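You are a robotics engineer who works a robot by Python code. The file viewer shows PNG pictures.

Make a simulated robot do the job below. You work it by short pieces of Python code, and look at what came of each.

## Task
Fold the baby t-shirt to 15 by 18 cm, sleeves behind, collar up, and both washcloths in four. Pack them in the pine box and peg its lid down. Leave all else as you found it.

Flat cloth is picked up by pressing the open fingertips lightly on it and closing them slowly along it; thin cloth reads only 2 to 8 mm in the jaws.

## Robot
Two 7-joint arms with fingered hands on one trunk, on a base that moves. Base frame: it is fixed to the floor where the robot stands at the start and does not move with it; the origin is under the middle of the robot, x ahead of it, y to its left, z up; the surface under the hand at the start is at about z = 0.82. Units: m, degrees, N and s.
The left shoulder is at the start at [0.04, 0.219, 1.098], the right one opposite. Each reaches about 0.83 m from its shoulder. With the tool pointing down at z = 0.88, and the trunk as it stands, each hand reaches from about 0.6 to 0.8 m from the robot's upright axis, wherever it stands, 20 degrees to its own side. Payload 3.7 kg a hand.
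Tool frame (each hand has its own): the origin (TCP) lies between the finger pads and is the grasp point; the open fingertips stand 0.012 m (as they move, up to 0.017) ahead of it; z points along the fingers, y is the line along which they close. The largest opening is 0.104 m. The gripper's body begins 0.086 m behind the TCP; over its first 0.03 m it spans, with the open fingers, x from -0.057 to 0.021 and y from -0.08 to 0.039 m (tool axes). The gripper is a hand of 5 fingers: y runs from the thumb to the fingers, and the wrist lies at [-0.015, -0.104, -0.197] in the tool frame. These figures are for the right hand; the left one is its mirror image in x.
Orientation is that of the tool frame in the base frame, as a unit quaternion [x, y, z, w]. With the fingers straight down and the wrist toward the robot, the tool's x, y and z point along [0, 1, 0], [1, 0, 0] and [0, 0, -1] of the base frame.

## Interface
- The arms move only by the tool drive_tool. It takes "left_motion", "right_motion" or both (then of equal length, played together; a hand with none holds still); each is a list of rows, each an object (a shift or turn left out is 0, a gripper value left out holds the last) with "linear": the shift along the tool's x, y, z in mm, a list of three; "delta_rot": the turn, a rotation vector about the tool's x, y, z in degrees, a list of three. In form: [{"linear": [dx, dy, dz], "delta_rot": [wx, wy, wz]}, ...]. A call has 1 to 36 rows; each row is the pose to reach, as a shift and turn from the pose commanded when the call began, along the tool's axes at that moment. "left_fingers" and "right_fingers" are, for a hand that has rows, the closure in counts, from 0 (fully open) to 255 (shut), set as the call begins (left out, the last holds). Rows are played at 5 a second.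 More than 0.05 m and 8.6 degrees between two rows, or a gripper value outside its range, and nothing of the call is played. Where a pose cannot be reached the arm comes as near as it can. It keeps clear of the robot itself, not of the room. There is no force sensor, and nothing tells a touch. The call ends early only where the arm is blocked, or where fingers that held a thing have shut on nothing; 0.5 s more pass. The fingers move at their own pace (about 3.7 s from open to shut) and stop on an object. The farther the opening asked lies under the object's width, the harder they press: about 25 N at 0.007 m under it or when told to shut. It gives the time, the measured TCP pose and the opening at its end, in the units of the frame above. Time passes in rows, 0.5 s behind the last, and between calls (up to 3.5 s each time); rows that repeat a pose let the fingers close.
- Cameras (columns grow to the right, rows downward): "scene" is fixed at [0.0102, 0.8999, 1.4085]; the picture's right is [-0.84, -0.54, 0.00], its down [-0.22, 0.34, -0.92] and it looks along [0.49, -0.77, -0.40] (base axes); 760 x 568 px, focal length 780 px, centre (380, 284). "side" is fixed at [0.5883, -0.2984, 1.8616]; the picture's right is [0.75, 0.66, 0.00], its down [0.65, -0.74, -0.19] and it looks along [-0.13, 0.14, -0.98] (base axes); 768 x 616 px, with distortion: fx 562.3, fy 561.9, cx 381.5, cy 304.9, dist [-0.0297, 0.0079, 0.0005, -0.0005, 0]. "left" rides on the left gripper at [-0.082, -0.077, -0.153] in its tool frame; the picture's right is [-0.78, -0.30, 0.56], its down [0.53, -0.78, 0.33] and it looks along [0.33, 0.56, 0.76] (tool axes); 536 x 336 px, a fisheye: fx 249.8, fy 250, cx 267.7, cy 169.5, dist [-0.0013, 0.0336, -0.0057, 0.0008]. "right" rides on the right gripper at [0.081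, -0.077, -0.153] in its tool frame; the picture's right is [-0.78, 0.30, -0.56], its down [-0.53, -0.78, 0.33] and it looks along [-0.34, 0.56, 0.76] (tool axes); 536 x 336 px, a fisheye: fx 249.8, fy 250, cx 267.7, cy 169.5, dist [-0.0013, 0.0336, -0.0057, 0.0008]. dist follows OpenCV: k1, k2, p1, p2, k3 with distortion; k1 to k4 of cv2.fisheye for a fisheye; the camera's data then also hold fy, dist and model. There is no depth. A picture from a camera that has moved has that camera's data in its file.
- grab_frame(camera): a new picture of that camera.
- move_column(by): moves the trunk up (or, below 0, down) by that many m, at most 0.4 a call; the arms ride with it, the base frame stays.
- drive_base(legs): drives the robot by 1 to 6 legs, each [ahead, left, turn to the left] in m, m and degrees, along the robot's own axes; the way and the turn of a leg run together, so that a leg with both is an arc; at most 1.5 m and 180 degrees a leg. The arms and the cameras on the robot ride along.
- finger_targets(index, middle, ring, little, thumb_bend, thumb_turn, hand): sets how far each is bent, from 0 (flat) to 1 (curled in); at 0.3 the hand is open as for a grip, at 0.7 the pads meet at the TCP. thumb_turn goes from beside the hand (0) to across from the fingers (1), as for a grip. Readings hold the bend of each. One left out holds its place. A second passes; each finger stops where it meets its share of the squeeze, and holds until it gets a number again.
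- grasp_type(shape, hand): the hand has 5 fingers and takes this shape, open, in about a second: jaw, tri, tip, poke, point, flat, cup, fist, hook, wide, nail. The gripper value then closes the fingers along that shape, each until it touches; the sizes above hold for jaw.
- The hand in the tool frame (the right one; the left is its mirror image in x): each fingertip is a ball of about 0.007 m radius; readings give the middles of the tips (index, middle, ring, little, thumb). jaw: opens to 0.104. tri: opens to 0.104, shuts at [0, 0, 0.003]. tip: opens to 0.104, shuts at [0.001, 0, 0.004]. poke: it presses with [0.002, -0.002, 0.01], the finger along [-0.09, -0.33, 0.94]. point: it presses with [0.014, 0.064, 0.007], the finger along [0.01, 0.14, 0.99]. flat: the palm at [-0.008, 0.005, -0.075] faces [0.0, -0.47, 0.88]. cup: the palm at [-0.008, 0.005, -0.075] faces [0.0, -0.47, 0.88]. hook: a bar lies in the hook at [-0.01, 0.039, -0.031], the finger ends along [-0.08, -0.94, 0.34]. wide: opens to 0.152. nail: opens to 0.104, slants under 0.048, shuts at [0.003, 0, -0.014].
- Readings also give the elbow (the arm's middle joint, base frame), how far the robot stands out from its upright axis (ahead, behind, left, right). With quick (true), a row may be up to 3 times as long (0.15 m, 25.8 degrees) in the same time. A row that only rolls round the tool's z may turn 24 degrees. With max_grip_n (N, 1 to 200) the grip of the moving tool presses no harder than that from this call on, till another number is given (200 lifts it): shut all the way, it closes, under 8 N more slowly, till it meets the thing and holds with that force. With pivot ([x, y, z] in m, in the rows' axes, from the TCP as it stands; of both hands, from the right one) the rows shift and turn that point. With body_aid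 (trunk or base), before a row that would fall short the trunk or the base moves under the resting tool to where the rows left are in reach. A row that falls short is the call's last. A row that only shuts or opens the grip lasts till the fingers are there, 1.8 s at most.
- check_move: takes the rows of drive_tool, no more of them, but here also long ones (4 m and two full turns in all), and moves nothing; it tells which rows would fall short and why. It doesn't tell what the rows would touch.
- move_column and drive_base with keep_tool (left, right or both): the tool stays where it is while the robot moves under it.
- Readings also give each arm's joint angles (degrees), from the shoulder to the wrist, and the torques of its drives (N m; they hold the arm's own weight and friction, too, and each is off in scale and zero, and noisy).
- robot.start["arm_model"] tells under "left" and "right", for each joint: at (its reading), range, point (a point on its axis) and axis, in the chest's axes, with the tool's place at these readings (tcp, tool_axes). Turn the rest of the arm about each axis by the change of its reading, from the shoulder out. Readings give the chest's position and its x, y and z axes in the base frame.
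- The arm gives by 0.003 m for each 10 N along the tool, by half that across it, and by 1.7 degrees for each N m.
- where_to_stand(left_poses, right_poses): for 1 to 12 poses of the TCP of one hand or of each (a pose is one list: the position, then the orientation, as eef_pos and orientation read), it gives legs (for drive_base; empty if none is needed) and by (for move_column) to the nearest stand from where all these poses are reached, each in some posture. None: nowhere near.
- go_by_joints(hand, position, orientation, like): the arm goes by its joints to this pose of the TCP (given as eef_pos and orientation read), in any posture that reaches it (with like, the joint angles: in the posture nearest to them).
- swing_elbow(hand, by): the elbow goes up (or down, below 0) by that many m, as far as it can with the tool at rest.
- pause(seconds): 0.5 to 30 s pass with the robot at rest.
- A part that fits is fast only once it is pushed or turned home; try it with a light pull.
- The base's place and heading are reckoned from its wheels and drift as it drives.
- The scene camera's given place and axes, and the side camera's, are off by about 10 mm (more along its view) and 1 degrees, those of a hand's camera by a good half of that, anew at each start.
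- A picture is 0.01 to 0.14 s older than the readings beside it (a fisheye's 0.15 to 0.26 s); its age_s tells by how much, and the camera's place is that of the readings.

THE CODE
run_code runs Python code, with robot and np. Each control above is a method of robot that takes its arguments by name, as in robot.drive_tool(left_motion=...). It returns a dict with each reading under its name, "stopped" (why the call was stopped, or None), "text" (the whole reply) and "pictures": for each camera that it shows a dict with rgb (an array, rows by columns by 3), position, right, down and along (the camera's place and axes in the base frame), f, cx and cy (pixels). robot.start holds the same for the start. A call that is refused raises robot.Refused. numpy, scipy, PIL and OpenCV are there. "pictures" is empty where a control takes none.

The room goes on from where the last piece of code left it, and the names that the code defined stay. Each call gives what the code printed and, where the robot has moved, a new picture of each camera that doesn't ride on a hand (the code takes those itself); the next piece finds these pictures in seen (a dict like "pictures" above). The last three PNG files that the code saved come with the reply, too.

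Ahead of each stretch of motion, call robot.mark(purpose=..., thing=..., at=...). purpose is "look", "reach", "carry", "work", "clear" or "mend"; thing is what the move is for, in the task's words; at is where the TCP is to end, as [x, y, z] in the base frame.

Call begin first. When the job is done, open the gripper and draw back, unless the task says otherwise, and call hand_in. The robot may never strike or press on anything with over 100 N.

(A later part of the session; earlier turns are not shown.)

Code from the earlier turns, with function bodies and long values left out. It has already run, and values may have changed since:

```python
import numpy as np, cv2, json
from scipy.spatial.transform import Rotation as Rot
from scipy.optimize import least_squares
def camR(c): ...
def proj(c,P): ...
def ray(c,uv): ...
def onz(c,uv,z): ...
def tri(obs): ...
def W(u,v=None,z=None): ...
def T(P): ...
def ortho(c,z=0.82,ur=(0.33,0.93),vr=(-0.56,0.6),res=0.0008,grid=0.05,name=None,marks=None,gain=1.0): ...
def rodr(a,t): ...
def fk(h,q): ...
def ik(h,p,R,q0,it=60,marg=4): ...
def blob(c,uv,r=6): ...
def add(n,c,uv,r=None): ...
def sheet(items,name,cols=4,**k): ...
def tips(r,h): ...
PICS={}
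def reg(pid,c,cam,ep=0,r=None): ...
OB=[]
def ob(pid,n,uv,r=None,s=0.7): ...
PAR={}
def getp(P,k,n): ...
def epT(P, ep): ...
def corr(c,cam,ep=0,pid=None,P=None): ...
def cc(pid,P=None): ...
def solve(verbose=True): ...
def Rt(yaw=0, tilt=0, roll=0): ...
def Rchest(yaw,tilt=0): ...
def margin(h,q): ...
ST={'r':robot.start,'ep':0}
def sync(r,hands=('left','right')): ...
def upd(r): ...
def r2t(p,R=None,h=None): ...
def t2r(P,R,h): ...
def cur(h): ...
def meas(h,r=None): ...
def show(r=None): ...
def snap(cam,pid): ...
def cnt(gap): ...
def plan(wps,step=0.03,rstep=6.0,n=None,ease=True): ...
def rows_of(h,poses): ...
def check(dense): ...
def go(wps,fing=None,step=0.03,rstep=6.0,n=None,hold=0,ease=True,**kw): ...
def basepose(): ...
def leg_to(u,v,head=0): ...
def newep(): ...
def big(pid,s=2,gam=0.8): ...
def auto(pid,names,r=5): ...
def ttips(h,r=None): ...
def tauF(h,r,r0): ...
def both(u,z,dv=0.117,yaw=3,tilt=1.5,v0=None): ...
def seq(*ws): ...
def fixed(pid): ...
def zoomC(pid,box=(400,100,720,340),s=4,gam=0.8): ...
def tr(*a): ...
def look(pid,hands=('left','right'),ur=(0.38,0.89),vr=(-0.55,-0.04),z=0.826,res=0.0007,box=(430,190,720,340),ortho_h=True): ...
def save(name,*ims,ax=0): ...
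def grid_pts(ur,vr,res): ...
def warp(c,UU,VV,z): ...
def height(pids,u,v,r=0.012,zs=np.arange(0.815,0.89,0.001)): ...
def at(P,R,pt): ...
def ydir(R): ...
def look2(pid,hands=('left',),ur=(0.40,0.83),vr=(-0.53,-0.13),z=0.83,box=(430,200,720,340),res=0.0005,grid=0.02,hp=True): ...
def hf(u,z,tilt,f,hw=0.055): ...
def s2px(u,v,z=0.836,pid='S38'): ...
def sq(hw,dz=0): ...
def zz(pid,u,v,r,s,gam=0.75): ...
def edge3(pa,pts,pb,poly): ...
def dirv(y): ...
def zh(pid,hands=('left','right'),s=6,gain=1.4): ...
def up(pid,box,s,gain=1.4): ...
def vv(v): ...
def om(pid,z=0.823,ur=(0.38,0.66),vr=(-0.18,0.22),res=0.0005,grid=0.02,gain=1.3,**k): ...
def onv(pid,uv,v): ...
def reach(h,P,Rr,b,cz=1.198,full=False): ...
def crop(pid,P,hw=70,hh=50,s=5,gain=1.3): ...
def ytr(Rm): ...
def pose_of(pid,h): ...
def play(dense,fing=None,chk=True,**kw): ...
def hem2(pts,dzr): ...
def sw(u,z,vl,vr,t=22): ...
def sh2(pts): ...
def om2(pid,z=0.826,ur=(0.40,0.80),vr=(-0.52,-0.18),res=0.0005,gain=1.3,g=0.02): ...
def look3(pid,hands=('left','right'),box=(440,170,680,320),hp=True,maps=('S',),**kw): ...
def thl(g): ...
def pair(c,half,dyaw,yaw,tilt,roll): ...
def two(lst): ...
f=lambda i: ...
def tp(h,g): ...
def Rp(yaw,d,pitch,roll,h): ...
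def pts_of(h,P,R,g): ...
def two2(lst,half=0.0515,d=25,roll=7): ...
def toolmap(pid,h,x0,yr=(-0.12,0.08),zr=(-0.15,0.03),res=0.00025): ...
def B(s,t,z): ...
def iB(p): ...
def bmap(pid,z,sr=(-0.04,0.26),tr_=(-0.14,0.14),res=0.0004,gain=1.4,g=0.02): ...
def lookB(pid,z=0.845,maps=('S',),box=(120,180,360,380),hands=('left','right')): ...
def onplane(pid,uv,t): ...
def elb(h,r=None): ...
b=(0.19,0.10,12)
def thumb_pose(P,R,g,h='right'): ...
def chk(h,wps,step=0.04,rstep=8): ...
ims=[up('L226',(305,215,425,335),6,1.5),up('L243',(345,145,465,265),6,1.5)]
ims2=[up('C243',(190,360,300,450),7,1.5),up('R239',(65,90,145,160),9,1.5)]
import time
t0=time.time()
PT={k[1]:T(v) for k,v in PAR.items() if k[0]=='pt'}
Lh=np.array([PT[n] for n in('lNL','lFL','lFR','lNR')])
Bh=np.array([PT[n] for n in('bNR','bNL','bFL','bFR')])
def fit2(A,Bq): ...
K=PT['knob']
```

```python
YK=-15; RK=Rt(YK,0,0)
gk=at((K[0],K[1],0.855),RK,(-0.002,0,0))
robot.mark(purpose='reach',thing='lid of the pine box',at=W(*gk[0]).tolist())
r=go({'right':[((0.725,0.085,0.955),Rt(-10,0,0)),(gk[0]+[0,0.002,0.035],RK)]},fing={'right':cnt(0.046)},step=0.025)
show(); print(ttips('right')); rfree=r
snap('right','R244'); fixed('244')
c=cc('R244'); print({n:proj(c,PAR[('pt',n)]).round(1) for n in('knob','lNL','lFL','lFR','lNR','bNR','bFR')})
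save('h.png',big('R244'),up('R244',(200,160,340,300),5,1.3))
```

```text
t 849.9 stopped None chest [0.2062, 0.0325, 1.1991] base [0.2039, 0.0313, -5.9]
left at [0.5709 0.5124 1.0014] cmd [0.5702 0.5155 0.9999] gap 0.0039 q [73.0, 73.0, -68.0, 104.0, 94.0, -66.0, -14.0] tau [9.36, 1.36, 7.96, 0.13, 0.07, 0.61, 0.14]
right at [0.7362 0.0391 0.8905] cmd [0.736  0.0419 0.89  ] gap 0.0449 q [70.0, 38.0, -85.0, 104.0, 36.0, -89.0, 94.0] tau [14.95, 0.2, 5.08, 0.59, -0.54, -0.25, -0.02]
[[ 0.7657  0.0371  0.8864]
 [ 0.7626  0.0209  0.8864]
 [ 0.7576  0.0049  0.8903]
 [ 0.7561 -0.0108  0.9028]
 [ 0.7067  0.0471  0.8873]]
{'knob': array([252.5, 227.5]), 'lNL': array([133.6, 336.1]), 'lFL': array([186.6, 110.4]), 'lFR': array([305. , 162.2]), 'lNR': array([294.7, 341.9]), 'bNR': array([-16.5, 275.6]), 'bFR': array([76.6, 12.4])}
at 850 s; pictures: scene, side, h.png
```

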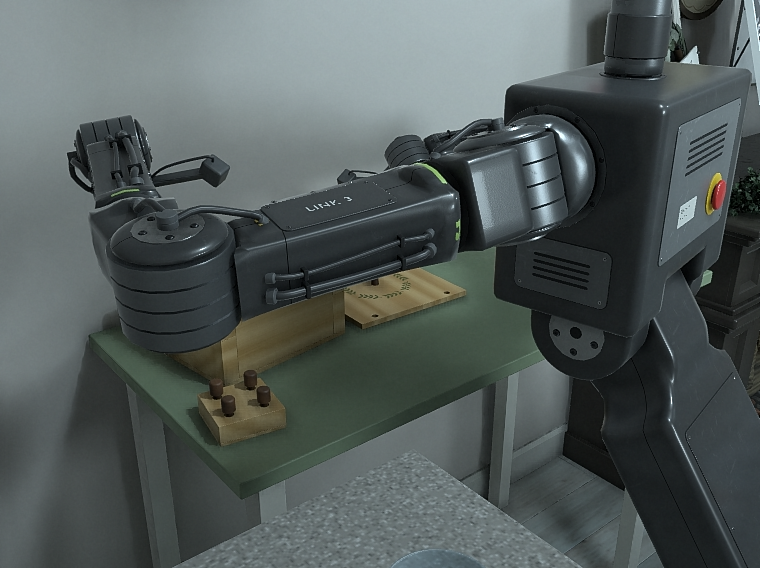

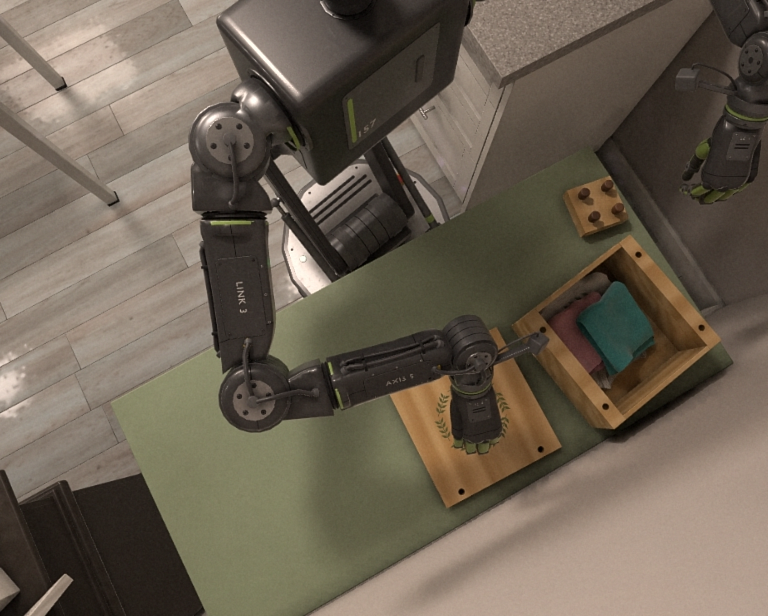

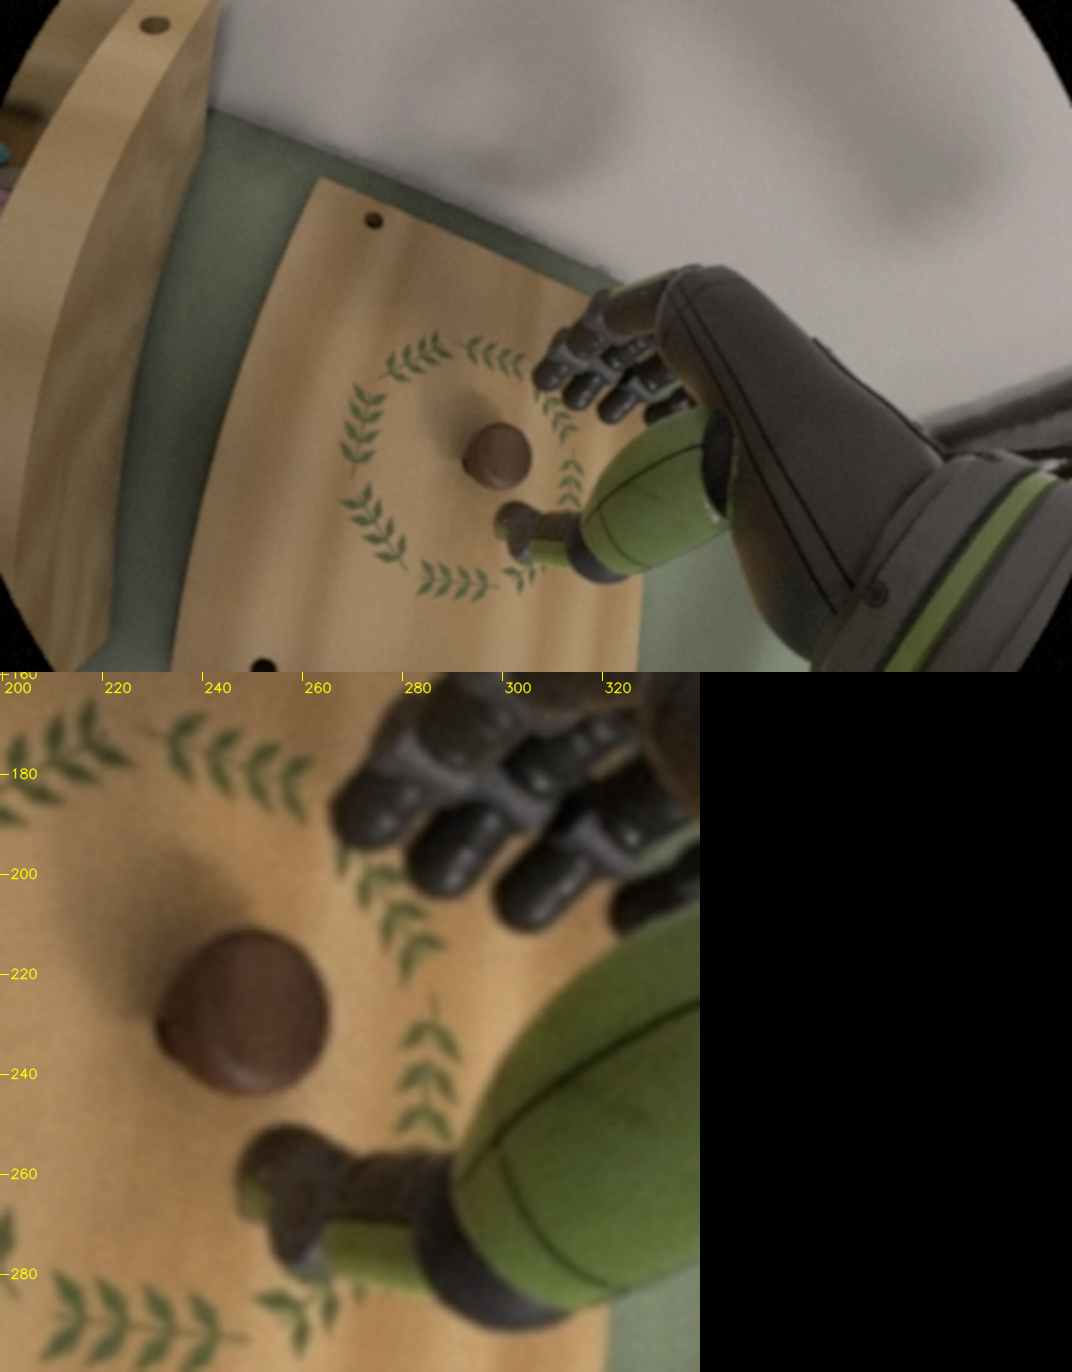

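```python
Pg=gk[0]+[-0.0002,0.0025,-0.001]
r=go({'right':[(Pg,RK)]},step=0.012)
print(ttips('right'))
r=go({'right':[(Pg,RK)]},fing={'right':255},n=6,ease=False)
show(); print(ttips('right')); print(r['text'][:900])
snap('right','R245'); fixed('245')
save('h.png',big('R245'),up('R245',(200,160,340,300),5,1.3))
```

```text
[[ 0.7652  0.0379  0.8506]
 [ 0.7621  0.0217  0.8506]
 [ 0.7571  0.0057  0.8545]
 [ 0.7556 -0.0101  0.867 ]
 [ 0.7062  0.0479  0.8515]]
t 853.9 stopped None chest [0.2066, 0.0324, 1.1991] base [0.2039, 0.0313, -5.9]
left at [0.5711 0.5125 1.0014] cmd [0.5702 0.5155 0.9999] gap 0.0039 q [73.0, 73.0, -68.0, 104.0, 94.0, -66.0, -14.0] tau [9.33, 1.69, 8.0, 0.25, 0.08, 0.61, 0.16]
right at [0.7362 0.0398 0.8537] cmd [0.7358 0.0424 0.854 ] gap 0.0175 q [66.0, 37.0, -86.0, 101.0, 32.0, -86.0, 96.0] tau [15.89, 0.54, 5.67, 1.02, -0.78, -0.16, 0.0]
[[ 0.7503  0.0419  0.8506]
 [ 0.7447  0.0261  0.8515]
 [ 0.7398  0.0104  0.8534]
 [ 0.7378 -0.0044  0.8658]
 [ 0.7267  0.0436  0.8526]]
t: 853.9
left_eef_pos: [0.6994, 0.3016, 1.0027]
left_orientation: [0.935, 0.352, -0.015, -0.041]
left_finger_gap: 0.0039
left_shape: jaw
left_bend: [0.69, 0.68, 0.69, 0.68, 0.68, 1.0]
left_fingertips: [[-0.0061, 0.0083, 0.0044], [0.0103, 0.0088, 0.0041], [0.0266, 0.0091, 0.0], [0.0427, 0.0121, -0.0126], [-0.0002, -0.0103, 0.0028]]
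left_joint angles: [73.2, 73.4, -67.7, 104.4, 94.1, -65.7, -13.8]
left_joint torques: [9.33, 1.69, 8.0, 0.25, 0.08, 0.61, 0.16]
left_elbow: [0.403, 0.531, 1.175]
right_eef_pos: [0.707, -0.1977, 0.8516]
right_orientation: [0.881, 0.473, -0.001, 0.0]
right_finger_gap: 0.0175
right_shape: jaw
right_bend: [0.67, 0.67, 0.67, 0.67, 0.64, 1.0]
right_fingertips: [[0.0057, 0.0131, 0.003], [-0.011, 0.0118, 0.0022], [-0.0275, 0.0111, 0.0003], [-0.0423, 0.013, -0.0121], [0.0012, -0.0101, 0.0011]]
right_joint angles: [65.8, 37.1, -86.0, 101.1, 31.8, -86.0, 95.8]
right_joint
at 854 s; pictures: scene, side, h.png
```

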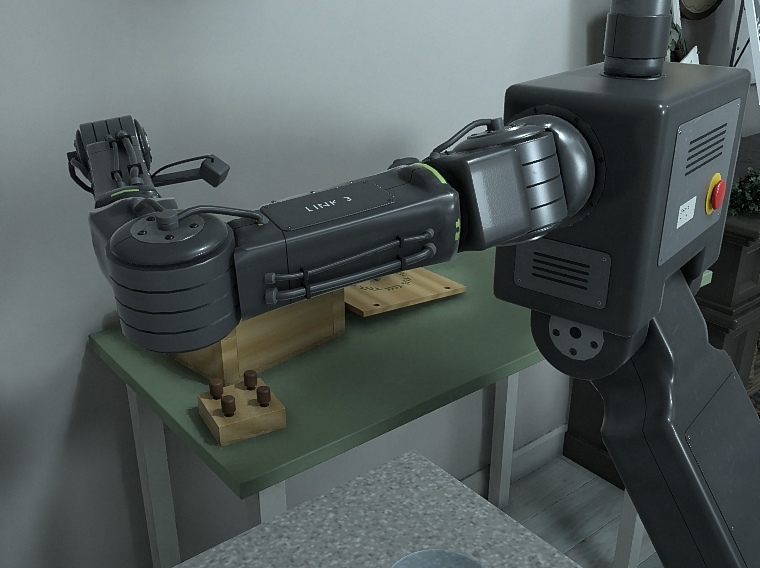

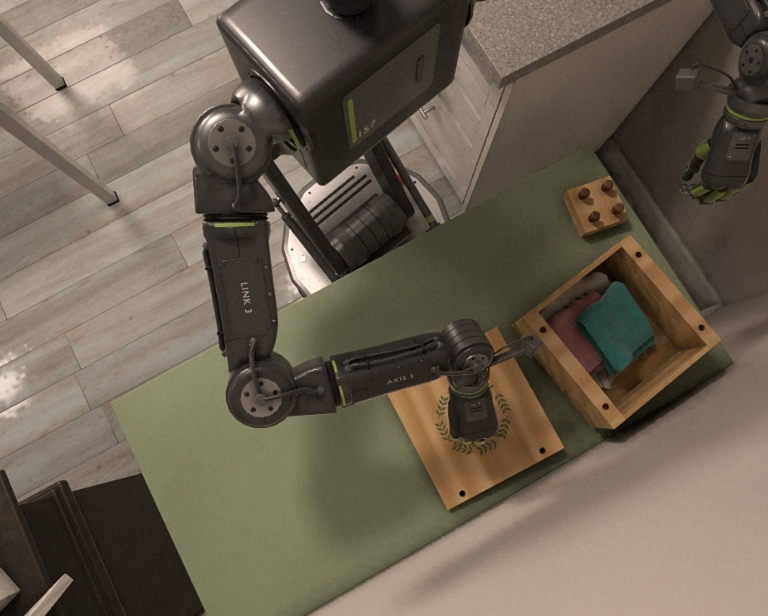

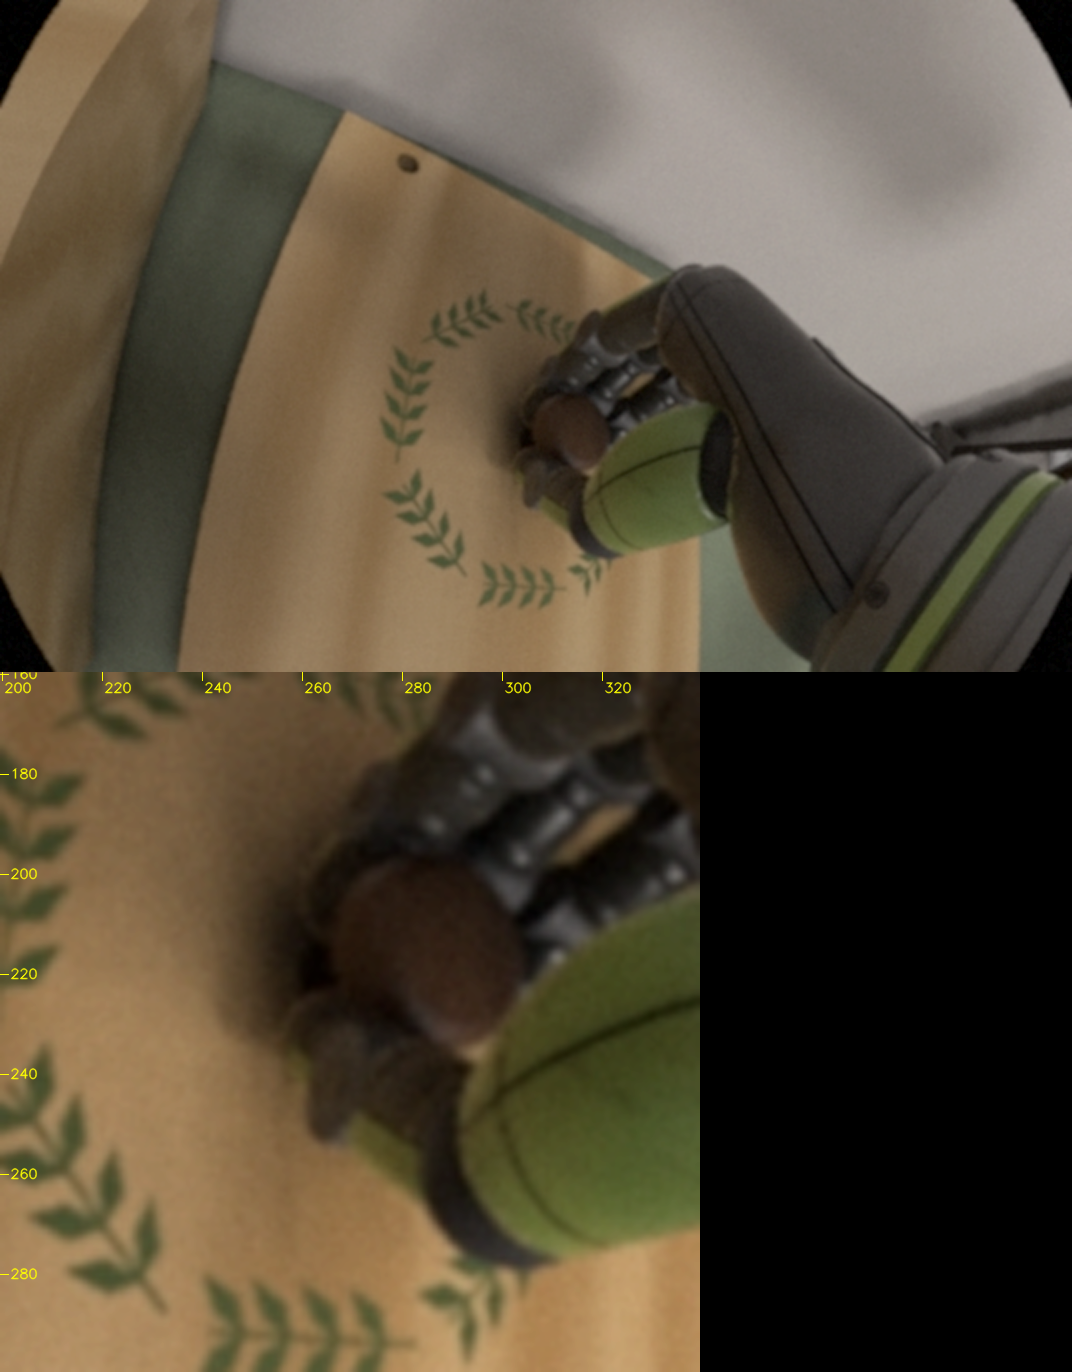

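```python
HM={'lNL':(-0.1073,0.0798,0),'lFL':(0.1073,0.0798,0),'lFR':(0.1073,-0.0798,0),'lNR':(-0.1073,-0.0798,0)}
def lidfit(obs,x0,verbose=True,prior=None):
    def model(x,n): return x[:3]+Rot.from_euler('xy',x[3:5],degrees=True).apply(Rot.from_euler('z',x[5],degrees=True).apply(np.array(HM[n],float)))
    def res(x):
        r=[(proj(cc(p),W(*model(x,n)))-uv)/(0.25 if p[0] in 'SC' else 1.2) for p,n,uv in obs]
        if prior: r+=[[(x[i]-v)/s] for i,(v,s) in prior.items()]
        return np.concatenate(r)
    s=least_squares(res,np.array(x0,float),x_scale=[.01,.01,.01,3,3,3]); x=s.x
    if verbose:
        print('lid centre',x[:3].round(4),'rot about u,v',x[3:5].round(2),'yaw',round(x[5],2))
        print([(p,n,np.round(proj(cc(p),W(*model(x,n)))-uv,1).tolist()) for p,n,uv in obs])
        print({n:model(x,n).round(4).tolist() for n in HM})
    return x
def hb(pid,n,uv,r=4): return (pid,n,blob(PICS[pid]['c'],uv,r))
obs=[hb('S245','lFL',(542,451)),hb('S245','lFR',(462,493)),hb('C245','lNL',(377,305)),hb('C245','lNR',(447,289)),hb('R245','lFL',(204,81.5),8)]
xl=lidfit(obs,[0.735,0.038,0.84,0,0,-1.7])
```

```text
lid centre [0.7379 0.0353 0.8418] rot about u,v [4.22 1.99] yaw -0.82
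[('S245', 'lFL', [0.1, -0.1]), ('S245', 'lFR', [-0.1, 0.0]), ('C245', 'lNL', [0.1, 0.0]), ('C245', 'lNR', [-0.2, -0.0]), ('R245', 'lFL', [0.9, 0.8])]
{'lNL': [0.6321, 0.1164, 0.8514], 'lFL': [0.8465, 0.1133, 0.8438], 'lFR': [0.8438, -0.0458, 0.8321], 'lNR': [0.6294, -0.0428, 0.8398]}
at 854 s; pictures: none, as the robot has not moved
```

```python
robot.mark(purpose='carry',thing='lid of the pine box',at=W(0.727,0.319,0.952).tolist())
r=go({'right':[(Pg+[-0.003,0,0.025],RK),(Pg+[-0.022,-0.002,0.085],RK)]},step=0.014)
show(); snap('right','R246'); fixed('246'); snap('left','L246')
save('h.png',big('R246'),big('L246')); save('c.png',up('C246',(300,220,480,340),6,1.4))
```

```text
t 856.7 stopped None chest [0.2065, 0.0324, 1.1986] base [0.2039, 0.0313, -5.9]
left at [0.5711 0.5123 1.0013] cmd [0.5702 0.5155 0.9999] gap 0.0039 q [73.0, 73.0, -68.0, 104.0, 94.0, -66.0, -14.0] tau [9.33, 1.95, 8.01, 0.09, 0.11, 0.63, 0.13]
right at [0.7143 0.0384 0.9391] cmd [0.7138 0.0404 0.939 ] gap 0.0143 q [73.0, 40.0, -81.0, 112.0, 40.0, -97.0, 95.0] tau [15.71, 0.79, 6.01, 0.5, -0.93, -0.1, -0.09]
at 857 s; pictures: scene, side, h.png, c.png
```

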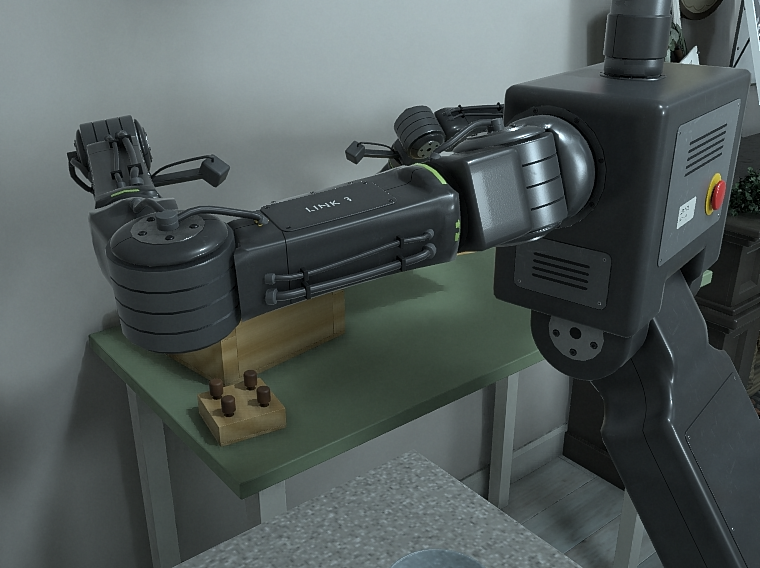

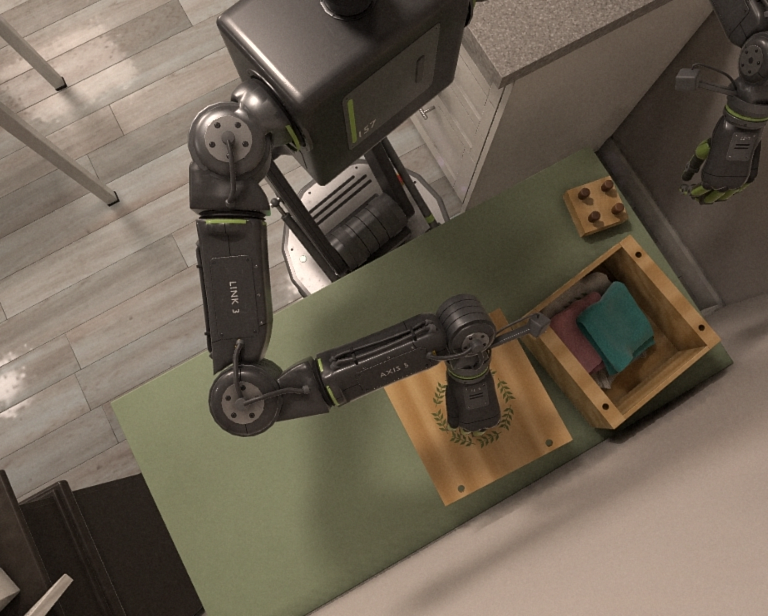

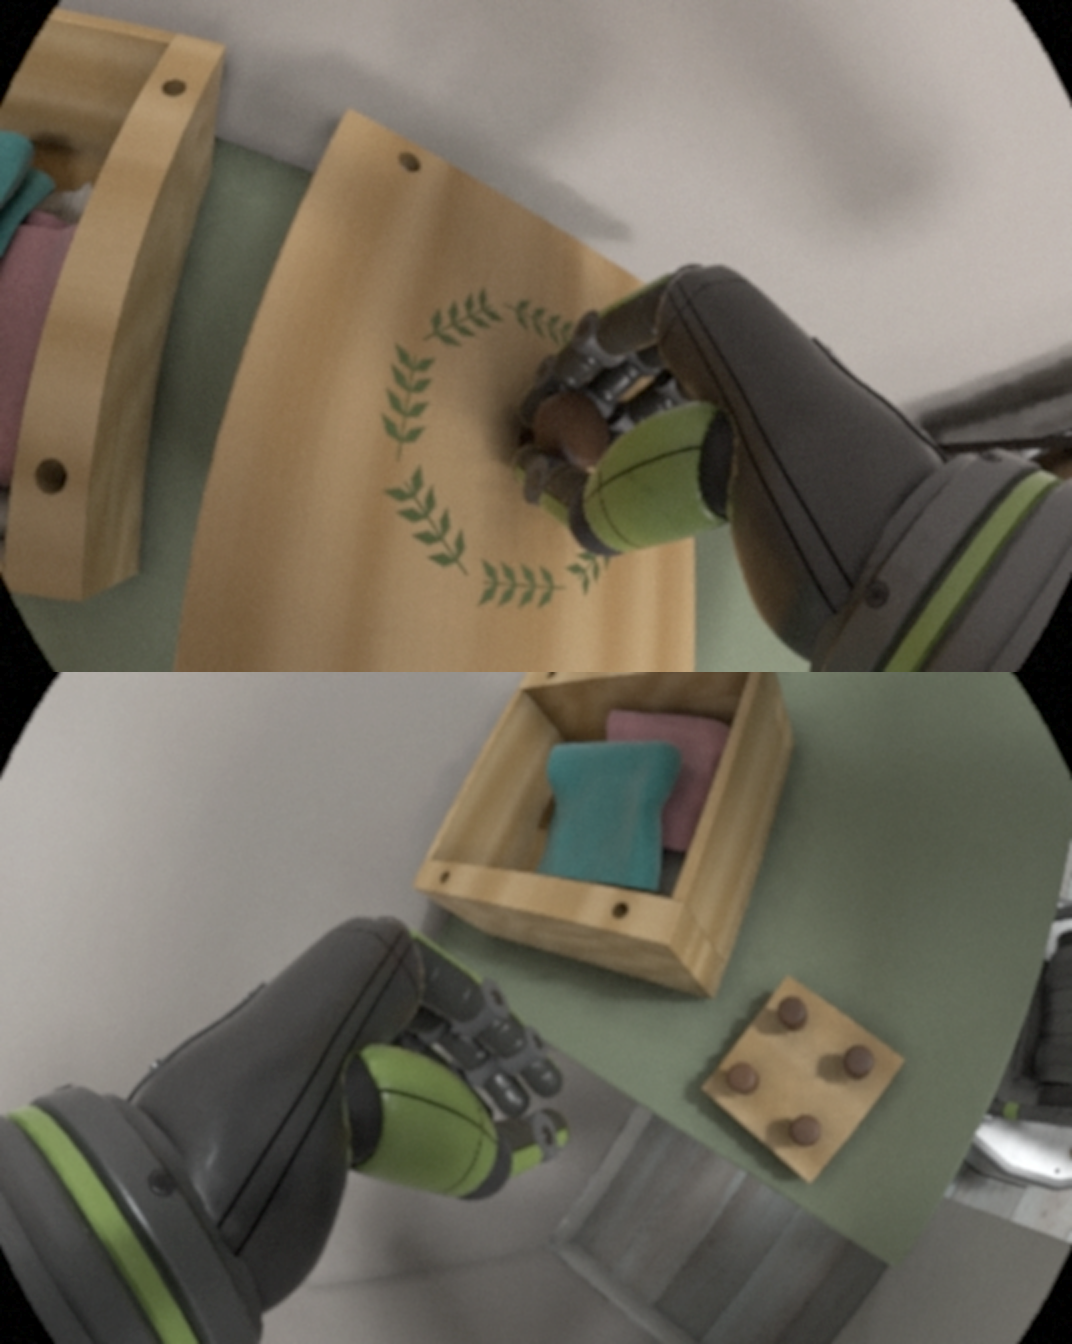

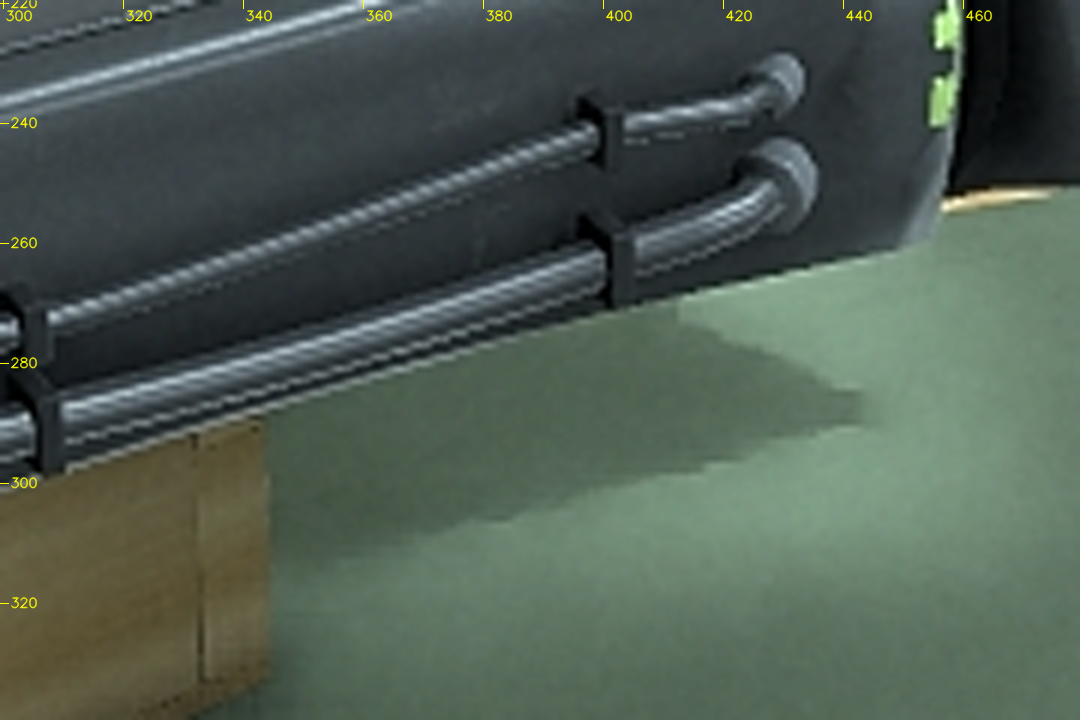

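```python
from scipy.ndimage import map_coordinates, gaussian_filter
def lidpt(x,q): return x[:3]+Rot.from_euler('xy',x[3:5],degrees=True).apply(Rot.from_euler('z',x[5],degrees=True).apply(np.array(q,float)))
def Wv(P): P=np.atleast_2d(P); return P@np.stack([W(1,0,0),W(0,1,0),W(0,0,1)],1).T
def edgefind(pid,Pa,Pout,w=5):
    """subpixel place of the wood/background edge near Pa, along the picture's normal"""
    c=cc(pid); im=c['rgb'].astype(float); ch=gaussian_filter((im[...,0]-0.5*(im[...,1]+im[...,2])),0.6)
    a=proj(c,Wv(Pa)); o=proj(c,Wv(Pout)); tg=np.gradient(a,axis=0); nrm=np.stack([tg[:,1],-tg[:,0]],1); nrm/=np.linalg.norm(nrm,axis=1)[:,None]
    nrm*=np.sign(((o-a)*nrm).sum(1))[:,None]; ds=np.arange(-w,w+.01,0.25); out=[]
    for p,n in zip(a,nrm):
        q=p+ds[:,None]*n; v=map_coordinates(ch,[q[:,1],q[:,0]],order=1,mode='nearest'); gq=np.clip(-np.gradient(v),0,None); gq=np.clip(gq-0.4*gq.max(),0,None)
        out.append((p+n*(gq*ds).sum()/(gq.sum()+1e-9),n,v[:4].mean()-v[-4:].mean()))
    return out
LX,LY=0.1212,0.116
def lidedge(side,a0,a1,n=8,z=0):
    a=np.linspace(a0,a1,n)
    if side in'LR': sg=1 if side=='L' else -1; q=np.stack([a,a*0+sg*LY,a*0+z],1); o=q+[0,sg*0.004,0]
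    else: sg=1 if side=='F' else -1; q=np.stack([a*0+sg*LX,a,a*0+z],1); o=q+[sg*0.004,0,0]
    return q,o
x0=np.array([0.7351,0.0376,0.8333,0,0,-1.75])
for pid in('R226','S236'):
  for sd in 'LRFN':
    q,o=lidedge(sd,-0.07,0.07,6); e=edgefind(pid,lidpt(x0,q),lidpt(x0,o),4)
    pts=[T(onz(cc(pid),p,0.8333))-x0[:3] for p,n,k in e]; loc=Rot.from_euler('z',-x0[5],degrees=True).apply(pts)
    print(pid,sd,np.round(loc[:,1 if sd in 'LR' else 0],4),np.round([k for p,n,k in e]))
```

```text
R226 L [0.1159 0.1159 0.1158 0.1158 0.1155 0.1159] [35. 34. 35. 37. 40. 40.]
R226 R [-0.1155 -0.1114 -0.1165 -0.11   -0.1108 -0.1149] [46. -1.  1. 14. 18. 36.]
R226 F [0.1206 0.1204 0.1203 0.1211 0.1206 0.1209] [40. 39. 44. 45. 46. 43.]
R226 N [-0.1216 -0.1219 -0.1219 -0.1217 -0.1208 -0.1208] [46. 48. 44. 44. 41. 37.]
S236 L [0.116  0.1154 0.1155 0.1157 0.1156 0.1155] [40. 40. 40. 42. 43. 44.]
S236 R [-0.1154 -0.1157 -0.1157 -0.1157 -0.1157 -0.1155] [43. 53. 54. 52. 52. 53.]
S236 F [0.121  0.121  0.1212 0.1211 0.1212 0.1213] [55. 54. 55. 53. 53. 51.]
S236 N [-0.1203 -0.1204 -0.12   -0.1202 -0.1202 -0.12  ] [39. 37. 39. 46. 46. 41.]
at 857 s; pictures: none, as the robot has not moved
```

```python
LX,LY=0.1209,0.1157
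def lidfit2(obs,edges,x0,prior=None,it=3,verbose=True,kmin=20):
    x=np.array(x0,float)
    for k in range(it):
        E=[]
        for pid,sd,a0,a1,z in edges:
            q,o=lidedge(sd,a0,a1,8,z); e=edgefind(pid,lidpt(x,q),lidpt(x,o),6 if k==0 else 3)
            H,Wd=PICS[pid]['c']['rgb'].shape[:2]
            for qq,(p,n,kk) in zip(q,e):
                if kk>kmin and 3<p[0]<Wd-4 and 3<p[1]<H-4: E.append((pid,sd,qq,p,n))
        cs={p:cc(p) for p in {o[0] for o in obs}|{e[0] for e in E}}
        def res(x,det=False):
            r=[(proj(cs[p],W(*lidpt(x,HM[n])))-uv)/(0.25 if p[0] in 'SC' else 1.0) for p,n,uv in obs]
            re=[(proj(cs[p],W(*lidpt(x,q)))-uv)@n for p,sd,q,uv,n in E]
            if det: return re
            r.append([e/(0.5 if EE[0][0] in 'SC' else 1.8) for e,EE in zip(re,E)])
            if prior: r+=[[(x[i]-v)/s] for i,(v,s) in prior.items()]
            return np.concatenate(r)
        x=least_squares(res,x,x_scale=[.01,.01,.01,3,3,3],loss='soft_l1').x
    if verbose:
        print('lid centre',x[:3].round(4),'rot about u,v',x[3:5].round(2),'yaw',round(x[5],2))
        print([(p,n,np.round(proj(cs[p],W(*lidpt(x,HM[n])))-uv,1).tolist()) for p,n,uv in obs])
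        re=res(x,True); dd={}
        for e,EE in zip(re,E): dd.setdefault(EE[0]+EE[1],[]).append(round(float(e),1))
        print(dd)
    return x
obs=[hb('S246','lFL',(549,442.5)),hb('S246','lFR',(461,488.5)),hb('R246','lFL',(204.5,80.5),8)]
x1=xl+[-0.022,-0.002,0.085,0,0,0]
xl=lidfit2(obs,[('R246','L',-0.09,0.11,0),('R246','F',-0.03,0.11,0),('R246','R',-0.11,-0.07,0),('S246','F',-0.10,0.10,0),('S246','R',-0.09,0.11,0),('S246','L',-0.03,0.11,0)],x1)
def truepose(h,r=None):
    r=r or ST['r']; P,R=r2t(np.array(r[h+'_eef_pos'],float),Rot.from_quat(r[h+'_orientation']).as_matrix(),h); return T(P),R
WM=np.stack([W(1,0,0),W(0,1,0),W(0,0,1)],1)
def lidR(x): return WM@(Rot.from_euler('xy',x[3:5],degrees=True)*Rot.from_euler('z',x[5],degrees=True)).as_matrix()
Pm,Rm=truepose('right'); Pc,Rc_=cur('right')
print(np.degrees(Rot.from_matrix(Rc_.T@Rm).as_rotvec()).round(2))
LinT=(Rc_.T@W(*(xl[:3]-Pm)),Rc_.T@lidR(xl)); print(LinT[0])
```

```text
lid centre [0.716  0.035  0.9268] rot about u,v [5.61 2.47] yaw -1.19
[('S246', 'lFL', [-0.2, -0.5]), ('S246', 'lFR', [-0.0, 0.1]), ('R246', 'lFL', [0.0, 0.4])]
{'R246L': [-0.3, -0.8, -1.0, -1.1, -1.4, -1.4, -1.5, -1.5], 'R246F': [-0.1, 0.0, 0.3, 0.0, 0.0, -0.1, 0.0, -0.0], 'R246R': [0.0, 0.0, 0.1, 0.0, 0.1], 'S246F': [0.0, 0.1, -0.0, 0.1, 0.2, 0.2, 0.2, 0.2], 'S246R': [-0.3, -0.3, -0.1, -0.2, -0.2, -0.2, 0.0, -0.1], 'S246L': [0.2, 0.1, 0.1, 0.1, 0.1, 0.0, 0.0, -0.1]}
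[ 0.05 -0.1   0.04]
[-0.0029  0.0025  0.0122]
at 857 s; pictures: none, as the robot has not moved
```

```python
Mh=np.array([HM[n] for n in('lNL','lFL','lFR','lNR')],float); BYAW,e_=fit2(Mh,Bh); BCEN=Bh.mean(0); print(BYAW,e_,BCEN)
OFFR=np.array([-0.0004,0.0023,-0.0005])
def hand_for(c,yaw):
    R=lidR(np.array([0,0,0,0,0,yaw]))@LinT[1].T; return (np.array(c,float)-T(R@LinT[0])+OFFR,R)
w=[hand_for((0.702,0.045,0.966),3),hand_for((0.69,0.14,0.976),40),hand_for((0.71,0.275,0.973),86),hand_for((BCEN[0],BCEN[1],0.958),BYAW),hand_for((BCEN[0],BCEN[1],0.9455),BYAW)]
print(w[-1][0]); print(reach('right',*w[-1],b,full=True))
r=go({'right':w},step=0.02,rstep=4.0)
show(); snap('right','R247'); fixed('247'); snap('left','L247')
save('h.png',big('R247'),big('L247')); save('c.png',up('S247',(500,220,740,440),4,1.3))
```

```text
98.63046145371098 [[ 0.3574 -0.1504]
 [ 0.1723  0.2966]
 [-0.2751  0.0579]
 [-0.2547 -0.2041]] [0.727  0.3189 0.9246]
[0.7224 0.3182 0.9567]
(array([ 80.,   8., -83.,  66.,  87., -51., -20.]), 0.0, array([ 0.588, -0.065,  1.146]))
t 863.8 stopped None chest [0.207, 0.0334, 1.1992] base [0.2039, 0.0313, -5.9]
left at [0.5711 0.5127 1.0012] cmd [0.5702 0.5155 0.9999] gap 0.0039 q [73.0, 73.0, -68.0, 105.0, 94.0, -66.0, -14.0] tau [9.04, 1.86, 8.0, 0.16, 0.09, 0.61, 0.14]
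right at [0.723  0.3165 0.9578] cmd [0.7224 0.3182 0.9567] gap 0.0145 q [78.0, 9.0, -80.0, 66.0, 85.0, -52.0, -21.0] tau [20.66, -0.87, 6.24, 1.04, 0.53, 1.0, -0.01]
at 864 s; pictures: scene, side, h.png, c.png
```

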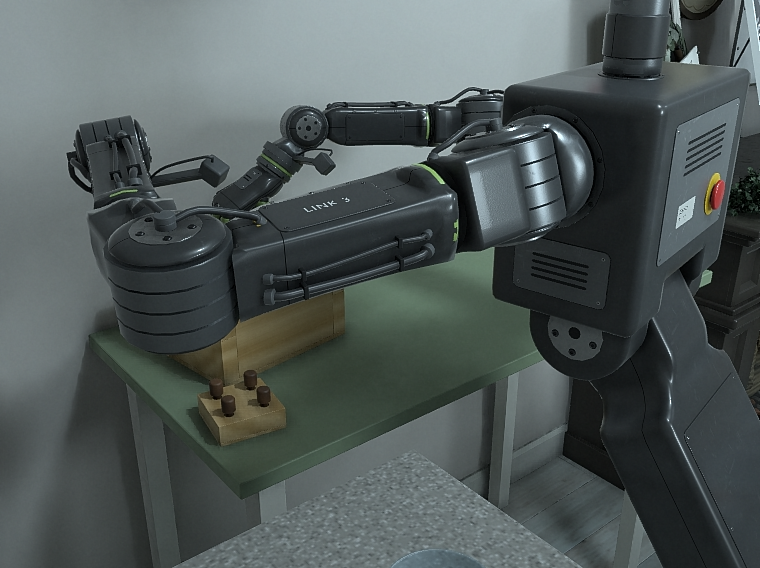

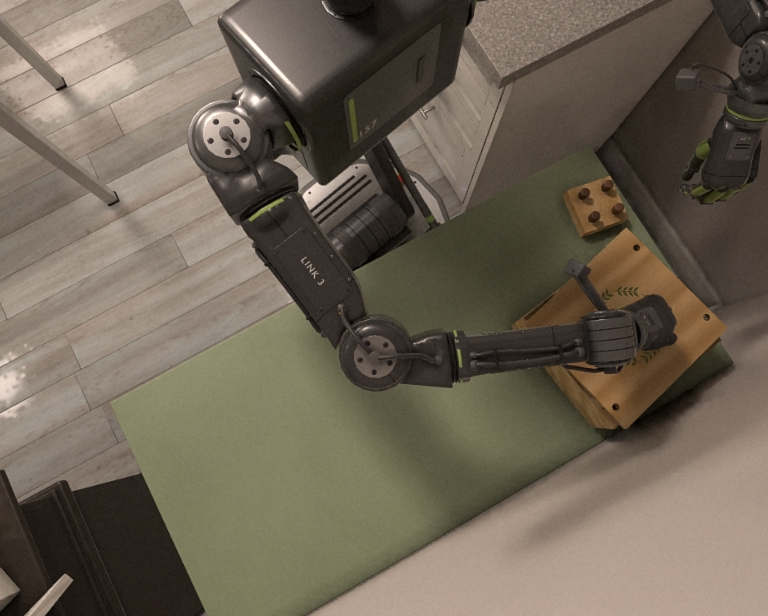

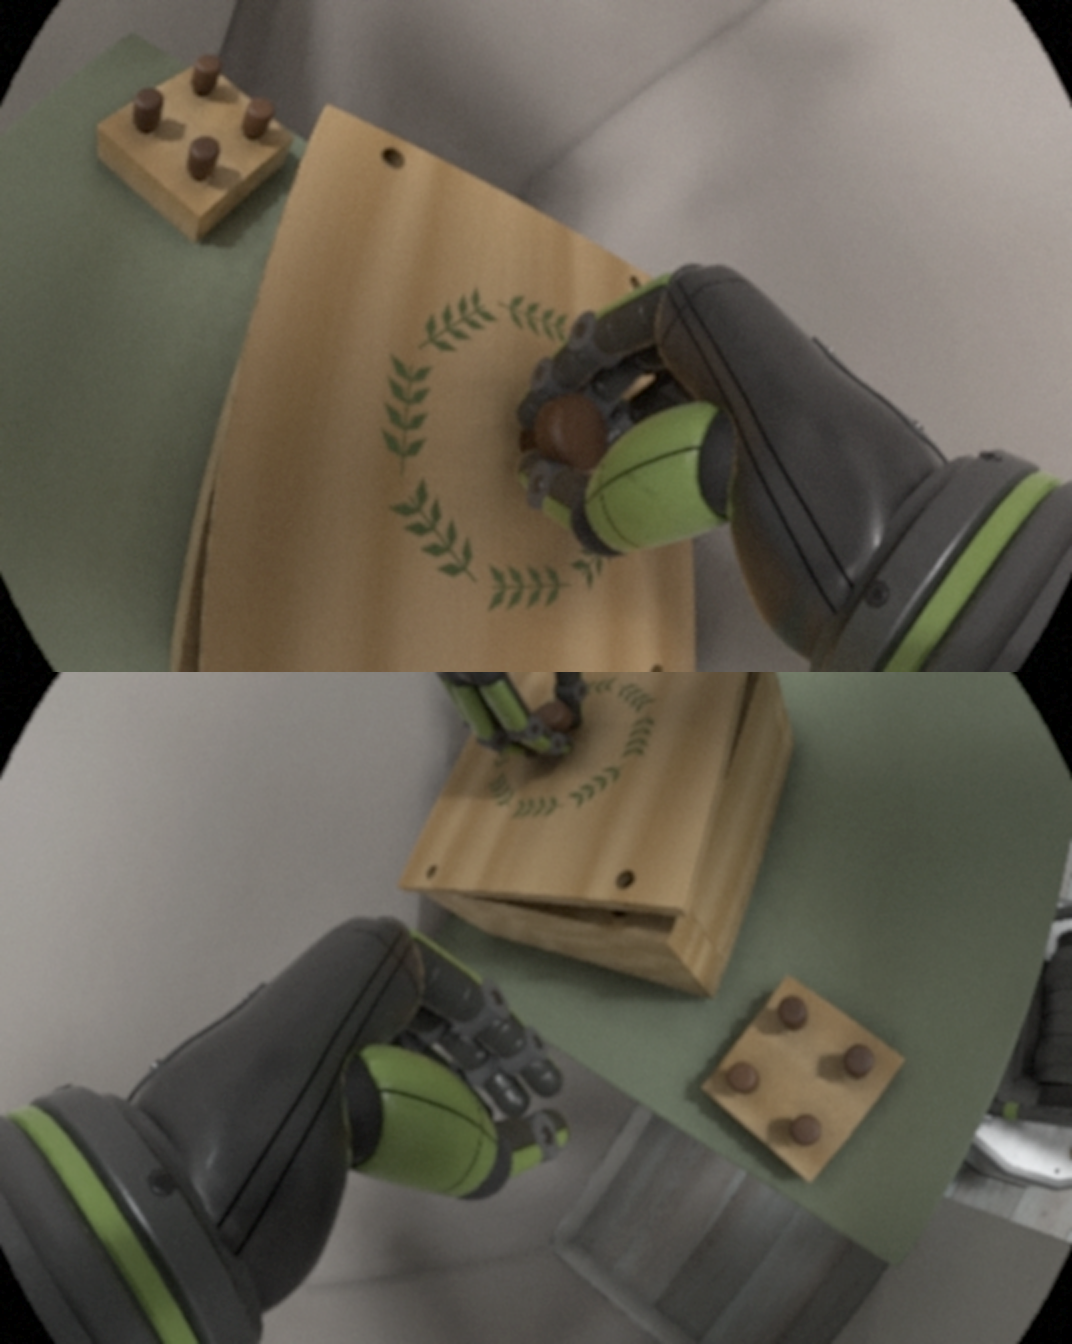

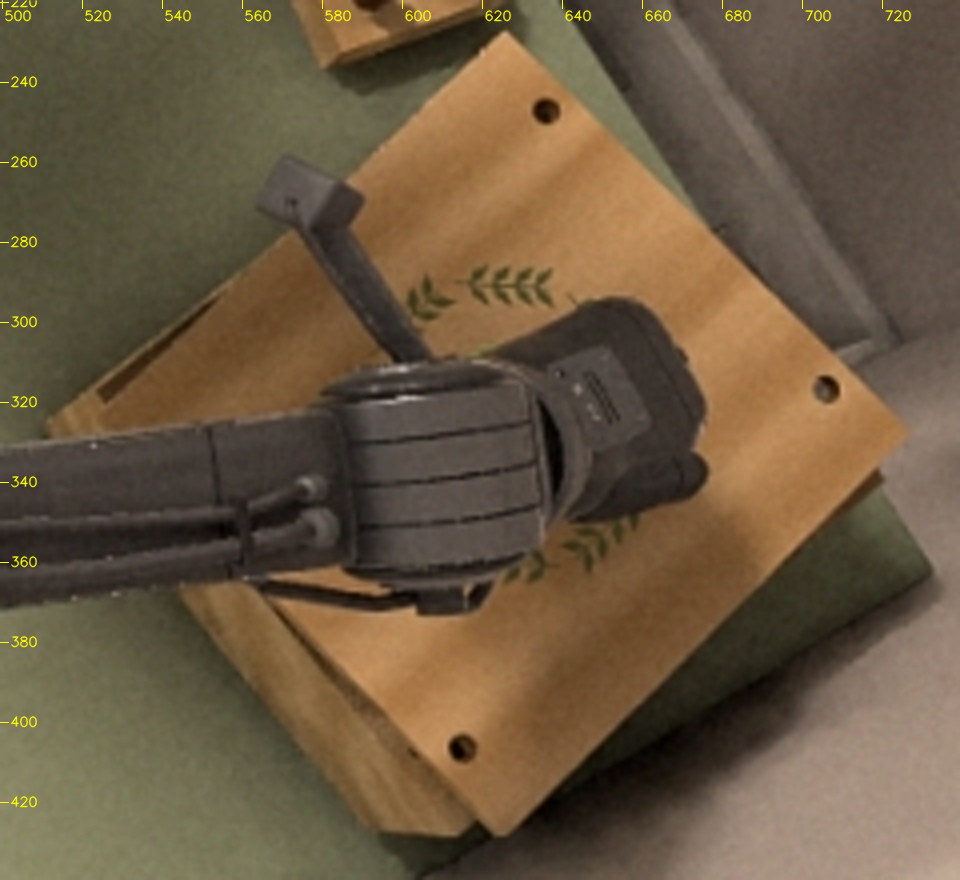

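```python
def holefit(pid,P0,r0=0.0055,it=3,dbg=False):
    """centre (pixel) of a hole's rim, found as a circle in the level plane through P0 (table frame)"""
    c=cc(pid); im=gaussian_filter(c['rgb'].astype(float),(0.5,0.5,0)); P=np.array(P0,float); a=np.radians(np.arange(0,360,10)); rr=r0
    for k in range(it):
        rs=np.arange(max(rr-0.003,0.001),rr+0.0031,0.0002); d=np.stack([np.cos(a),np.sin(a),a*0],1)
        Q=P+d[:,None,:]*rs[None,:,None]; uv=proj(c,Wv(Q.reshape(-1,3))).reshape(len(a),len(rs),2)
        v=np.stack([map_coordinates(im[...,i],[uv[...,1],uv[...,0]],order=3 if 0 else 1,mode='nearest') for i in range(3)],-1)
        gq=np.clip(np.gradient(gaussian_filter(v[...,0]+0.3*v[...,1],(0,1.5)),axis=1),0,None); w=gq.max(1); gq=np.clip(gq-0.5*w[:,None],0,None)
        re=(gq*rs).sum(1)/(gq.sum(1)+1e-9); pts=d[:,:2]*re[:,None]
        s=least_squares(lambda x:(np.linalg.norm(pts-x[:2],axis=1)-x[2])*1e3*np.sqrt(w/w.max()),[0,0,rr],loss='soft_l1',f_scale=0.2,x_scale=1e-3)
        P[:2]+=s.x[:2]; rr=s.x[2]
    if dbg: print(pid,'hole at',P.round(4),'r',round(rr,4),'rms',round(float(np.std(s.fun)),2))
    return proj(c,W(*P))
def hf2(pid,n,uv,z,dbg=False): return (pid,n,holefit(pid,T(onz(cc(pid),np.array(uv,float),z)),dbg=dbg))
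BOXH={}
for n in('bNL','bFL','bFR','bNR'):
    o=[T(onz(cc(p),holefit(p,PT[n],dbg=(p=='S236')),0.9245)) for p in('S226','S236','S238','S239','S244','S245','S246')]
    BOXH[n]=np.mean(o,0); print(n,BOXH[n],np.std(o,0)[:2]*1000)
z=0.946
obs=[hf2('S247','lFL',(636,247),z,1),hf2('S247','lFR',(706,316.7),z,1),hf2('S247','lNR',(615,406.2),z,1),hf2('L247','lFL',(313,103.5),z,1),hf2('L247','lFR',(216,100),z,1),hf2('R247','lFL',(196.5,79),z,1),hf2('R247','lFR',(317,141),z,1)]
x1=lidfit(obs,[0.727,0.319,0.946,0,0,104])
xl=lidfit2(obs,[('R247','L',0.0,0.10,0),('R247','F',-0.05,0.11,0),('R247','R',-0.10,-0.05,0),('S247','F',-0.10,0.10,0),('S247','R',-0.10,0.08,0),('L247','R',0.02,0.11,0)],x1)
```

```text
S236 hole at [0.6323 0.4137 0.9246] r 0.0051 rms 0.1
bNL [0.6323 0.4138 0.9245] [0.0205 0.0175]
S236 hole at [0.7899 0.4372 0.9245] r 0.0051 rms 0.11
bFL [0.7899 0.4372 0.9245] [0.0191 0.0198]
S236 hole at [0.8217 0.2245 0.9245] r 0.0052 rms 0.1
bFR [0.8217 0.2245 0.9245] [0.0231 0.0162]
S236 hole at [0.664  0.2009 0.9245] r 0.0052 rms 0.14
bNR [0.6641 0.2008 0.9245] [0.0364 0.2975]
S247 hole at [0.6213 0.4063 0.946 ] r 0.0056 rms 0.17
S247 hole at [0.7766 0.4423 0.946 ] r 0.0056 rms 0.18
S247 hole at [0.8262 0.2312 0.946 ] r 0.0055 rms 0.1
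L247 hole at [0.6268 0.4022 0.946 ] r 0.0054 rms 0.12
L247 hole at [0.7807 0.4408 0.946 ] r 0.0049 rms 0.15
R247 hole at [0.6235 0.4113 0.946 ] r 0.0055 rms 0.1
R247 hole at [0.7783 0.4464 0.946 ] r 0.0038 rms 0.27
lid centre [0.7244 0.3182 0.9463] rot about u,v [1.54 1.9 ] yaw 103.77
[('S247', 'lFL', [0.2, -0.1]), ('S247', 'lFR', [0.1, 0.0]), ('S247', 'lNR', [-0.0, 0.1]), ('L247', 'lFL', [1.1, -0.4]), ('L247', 'lFR', [0.4, 0.4]), ('R247', 'lFL', [-2.2, -0.3]), ('R247', 'lFR', [0.0, 1.6])]
{'lNL': [0.6723, 0.195, 0.9447], 'lFL': [0.6215, 0.4034, 0.952], 'lFR': [0.7765, 0.4413, 0.9479], 'lNR': [0.8273, 0.233, 0.9406]}
lid centre [0.7243 0.3177 0.9474] rot about u,v [1.1 1.5] yaw 103.57
[('S247', 'lFL', [0.1, 0.0]), ('S247', 'lFR', [0.1, 0.3]), ('S247', 'lNR', [0.1, 0.2]), ('L247', 'lFL', [1.1, -0.4]), ('L247', 'lFR', [0.3, -0.2]), ('R247', 'lFL', [-2.3, 0.1]), ('R247', 'lFR', [0.4, 2.0])]
{'R247L': [1.3, 1.9, 1.8, 1.4, 1.4], 'R247F': [-0.3, -0.4, -0.4, -0.7, -0.7, -0.7, -0.6, -0.4], 'R247R': [0.1, -0.2, 0.0, -0.2, -0.3, 0.0, -0.1, -0.2], 'S247F': [0.2, 0.0, 0.1, 0.2, 0.2, 0.3, 0.4, 0.4], 'S247R': [-0.1, 0.1, 0.2, -0.1, 0.2, -0.1, -0.1, -0.3], 'L247R': [-0.0, -0.4, -0.3, -0.2, -0.3, -0.3, -0.2, -0.1]}
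at 864 s; pictures: none, as the robot has not moved
```

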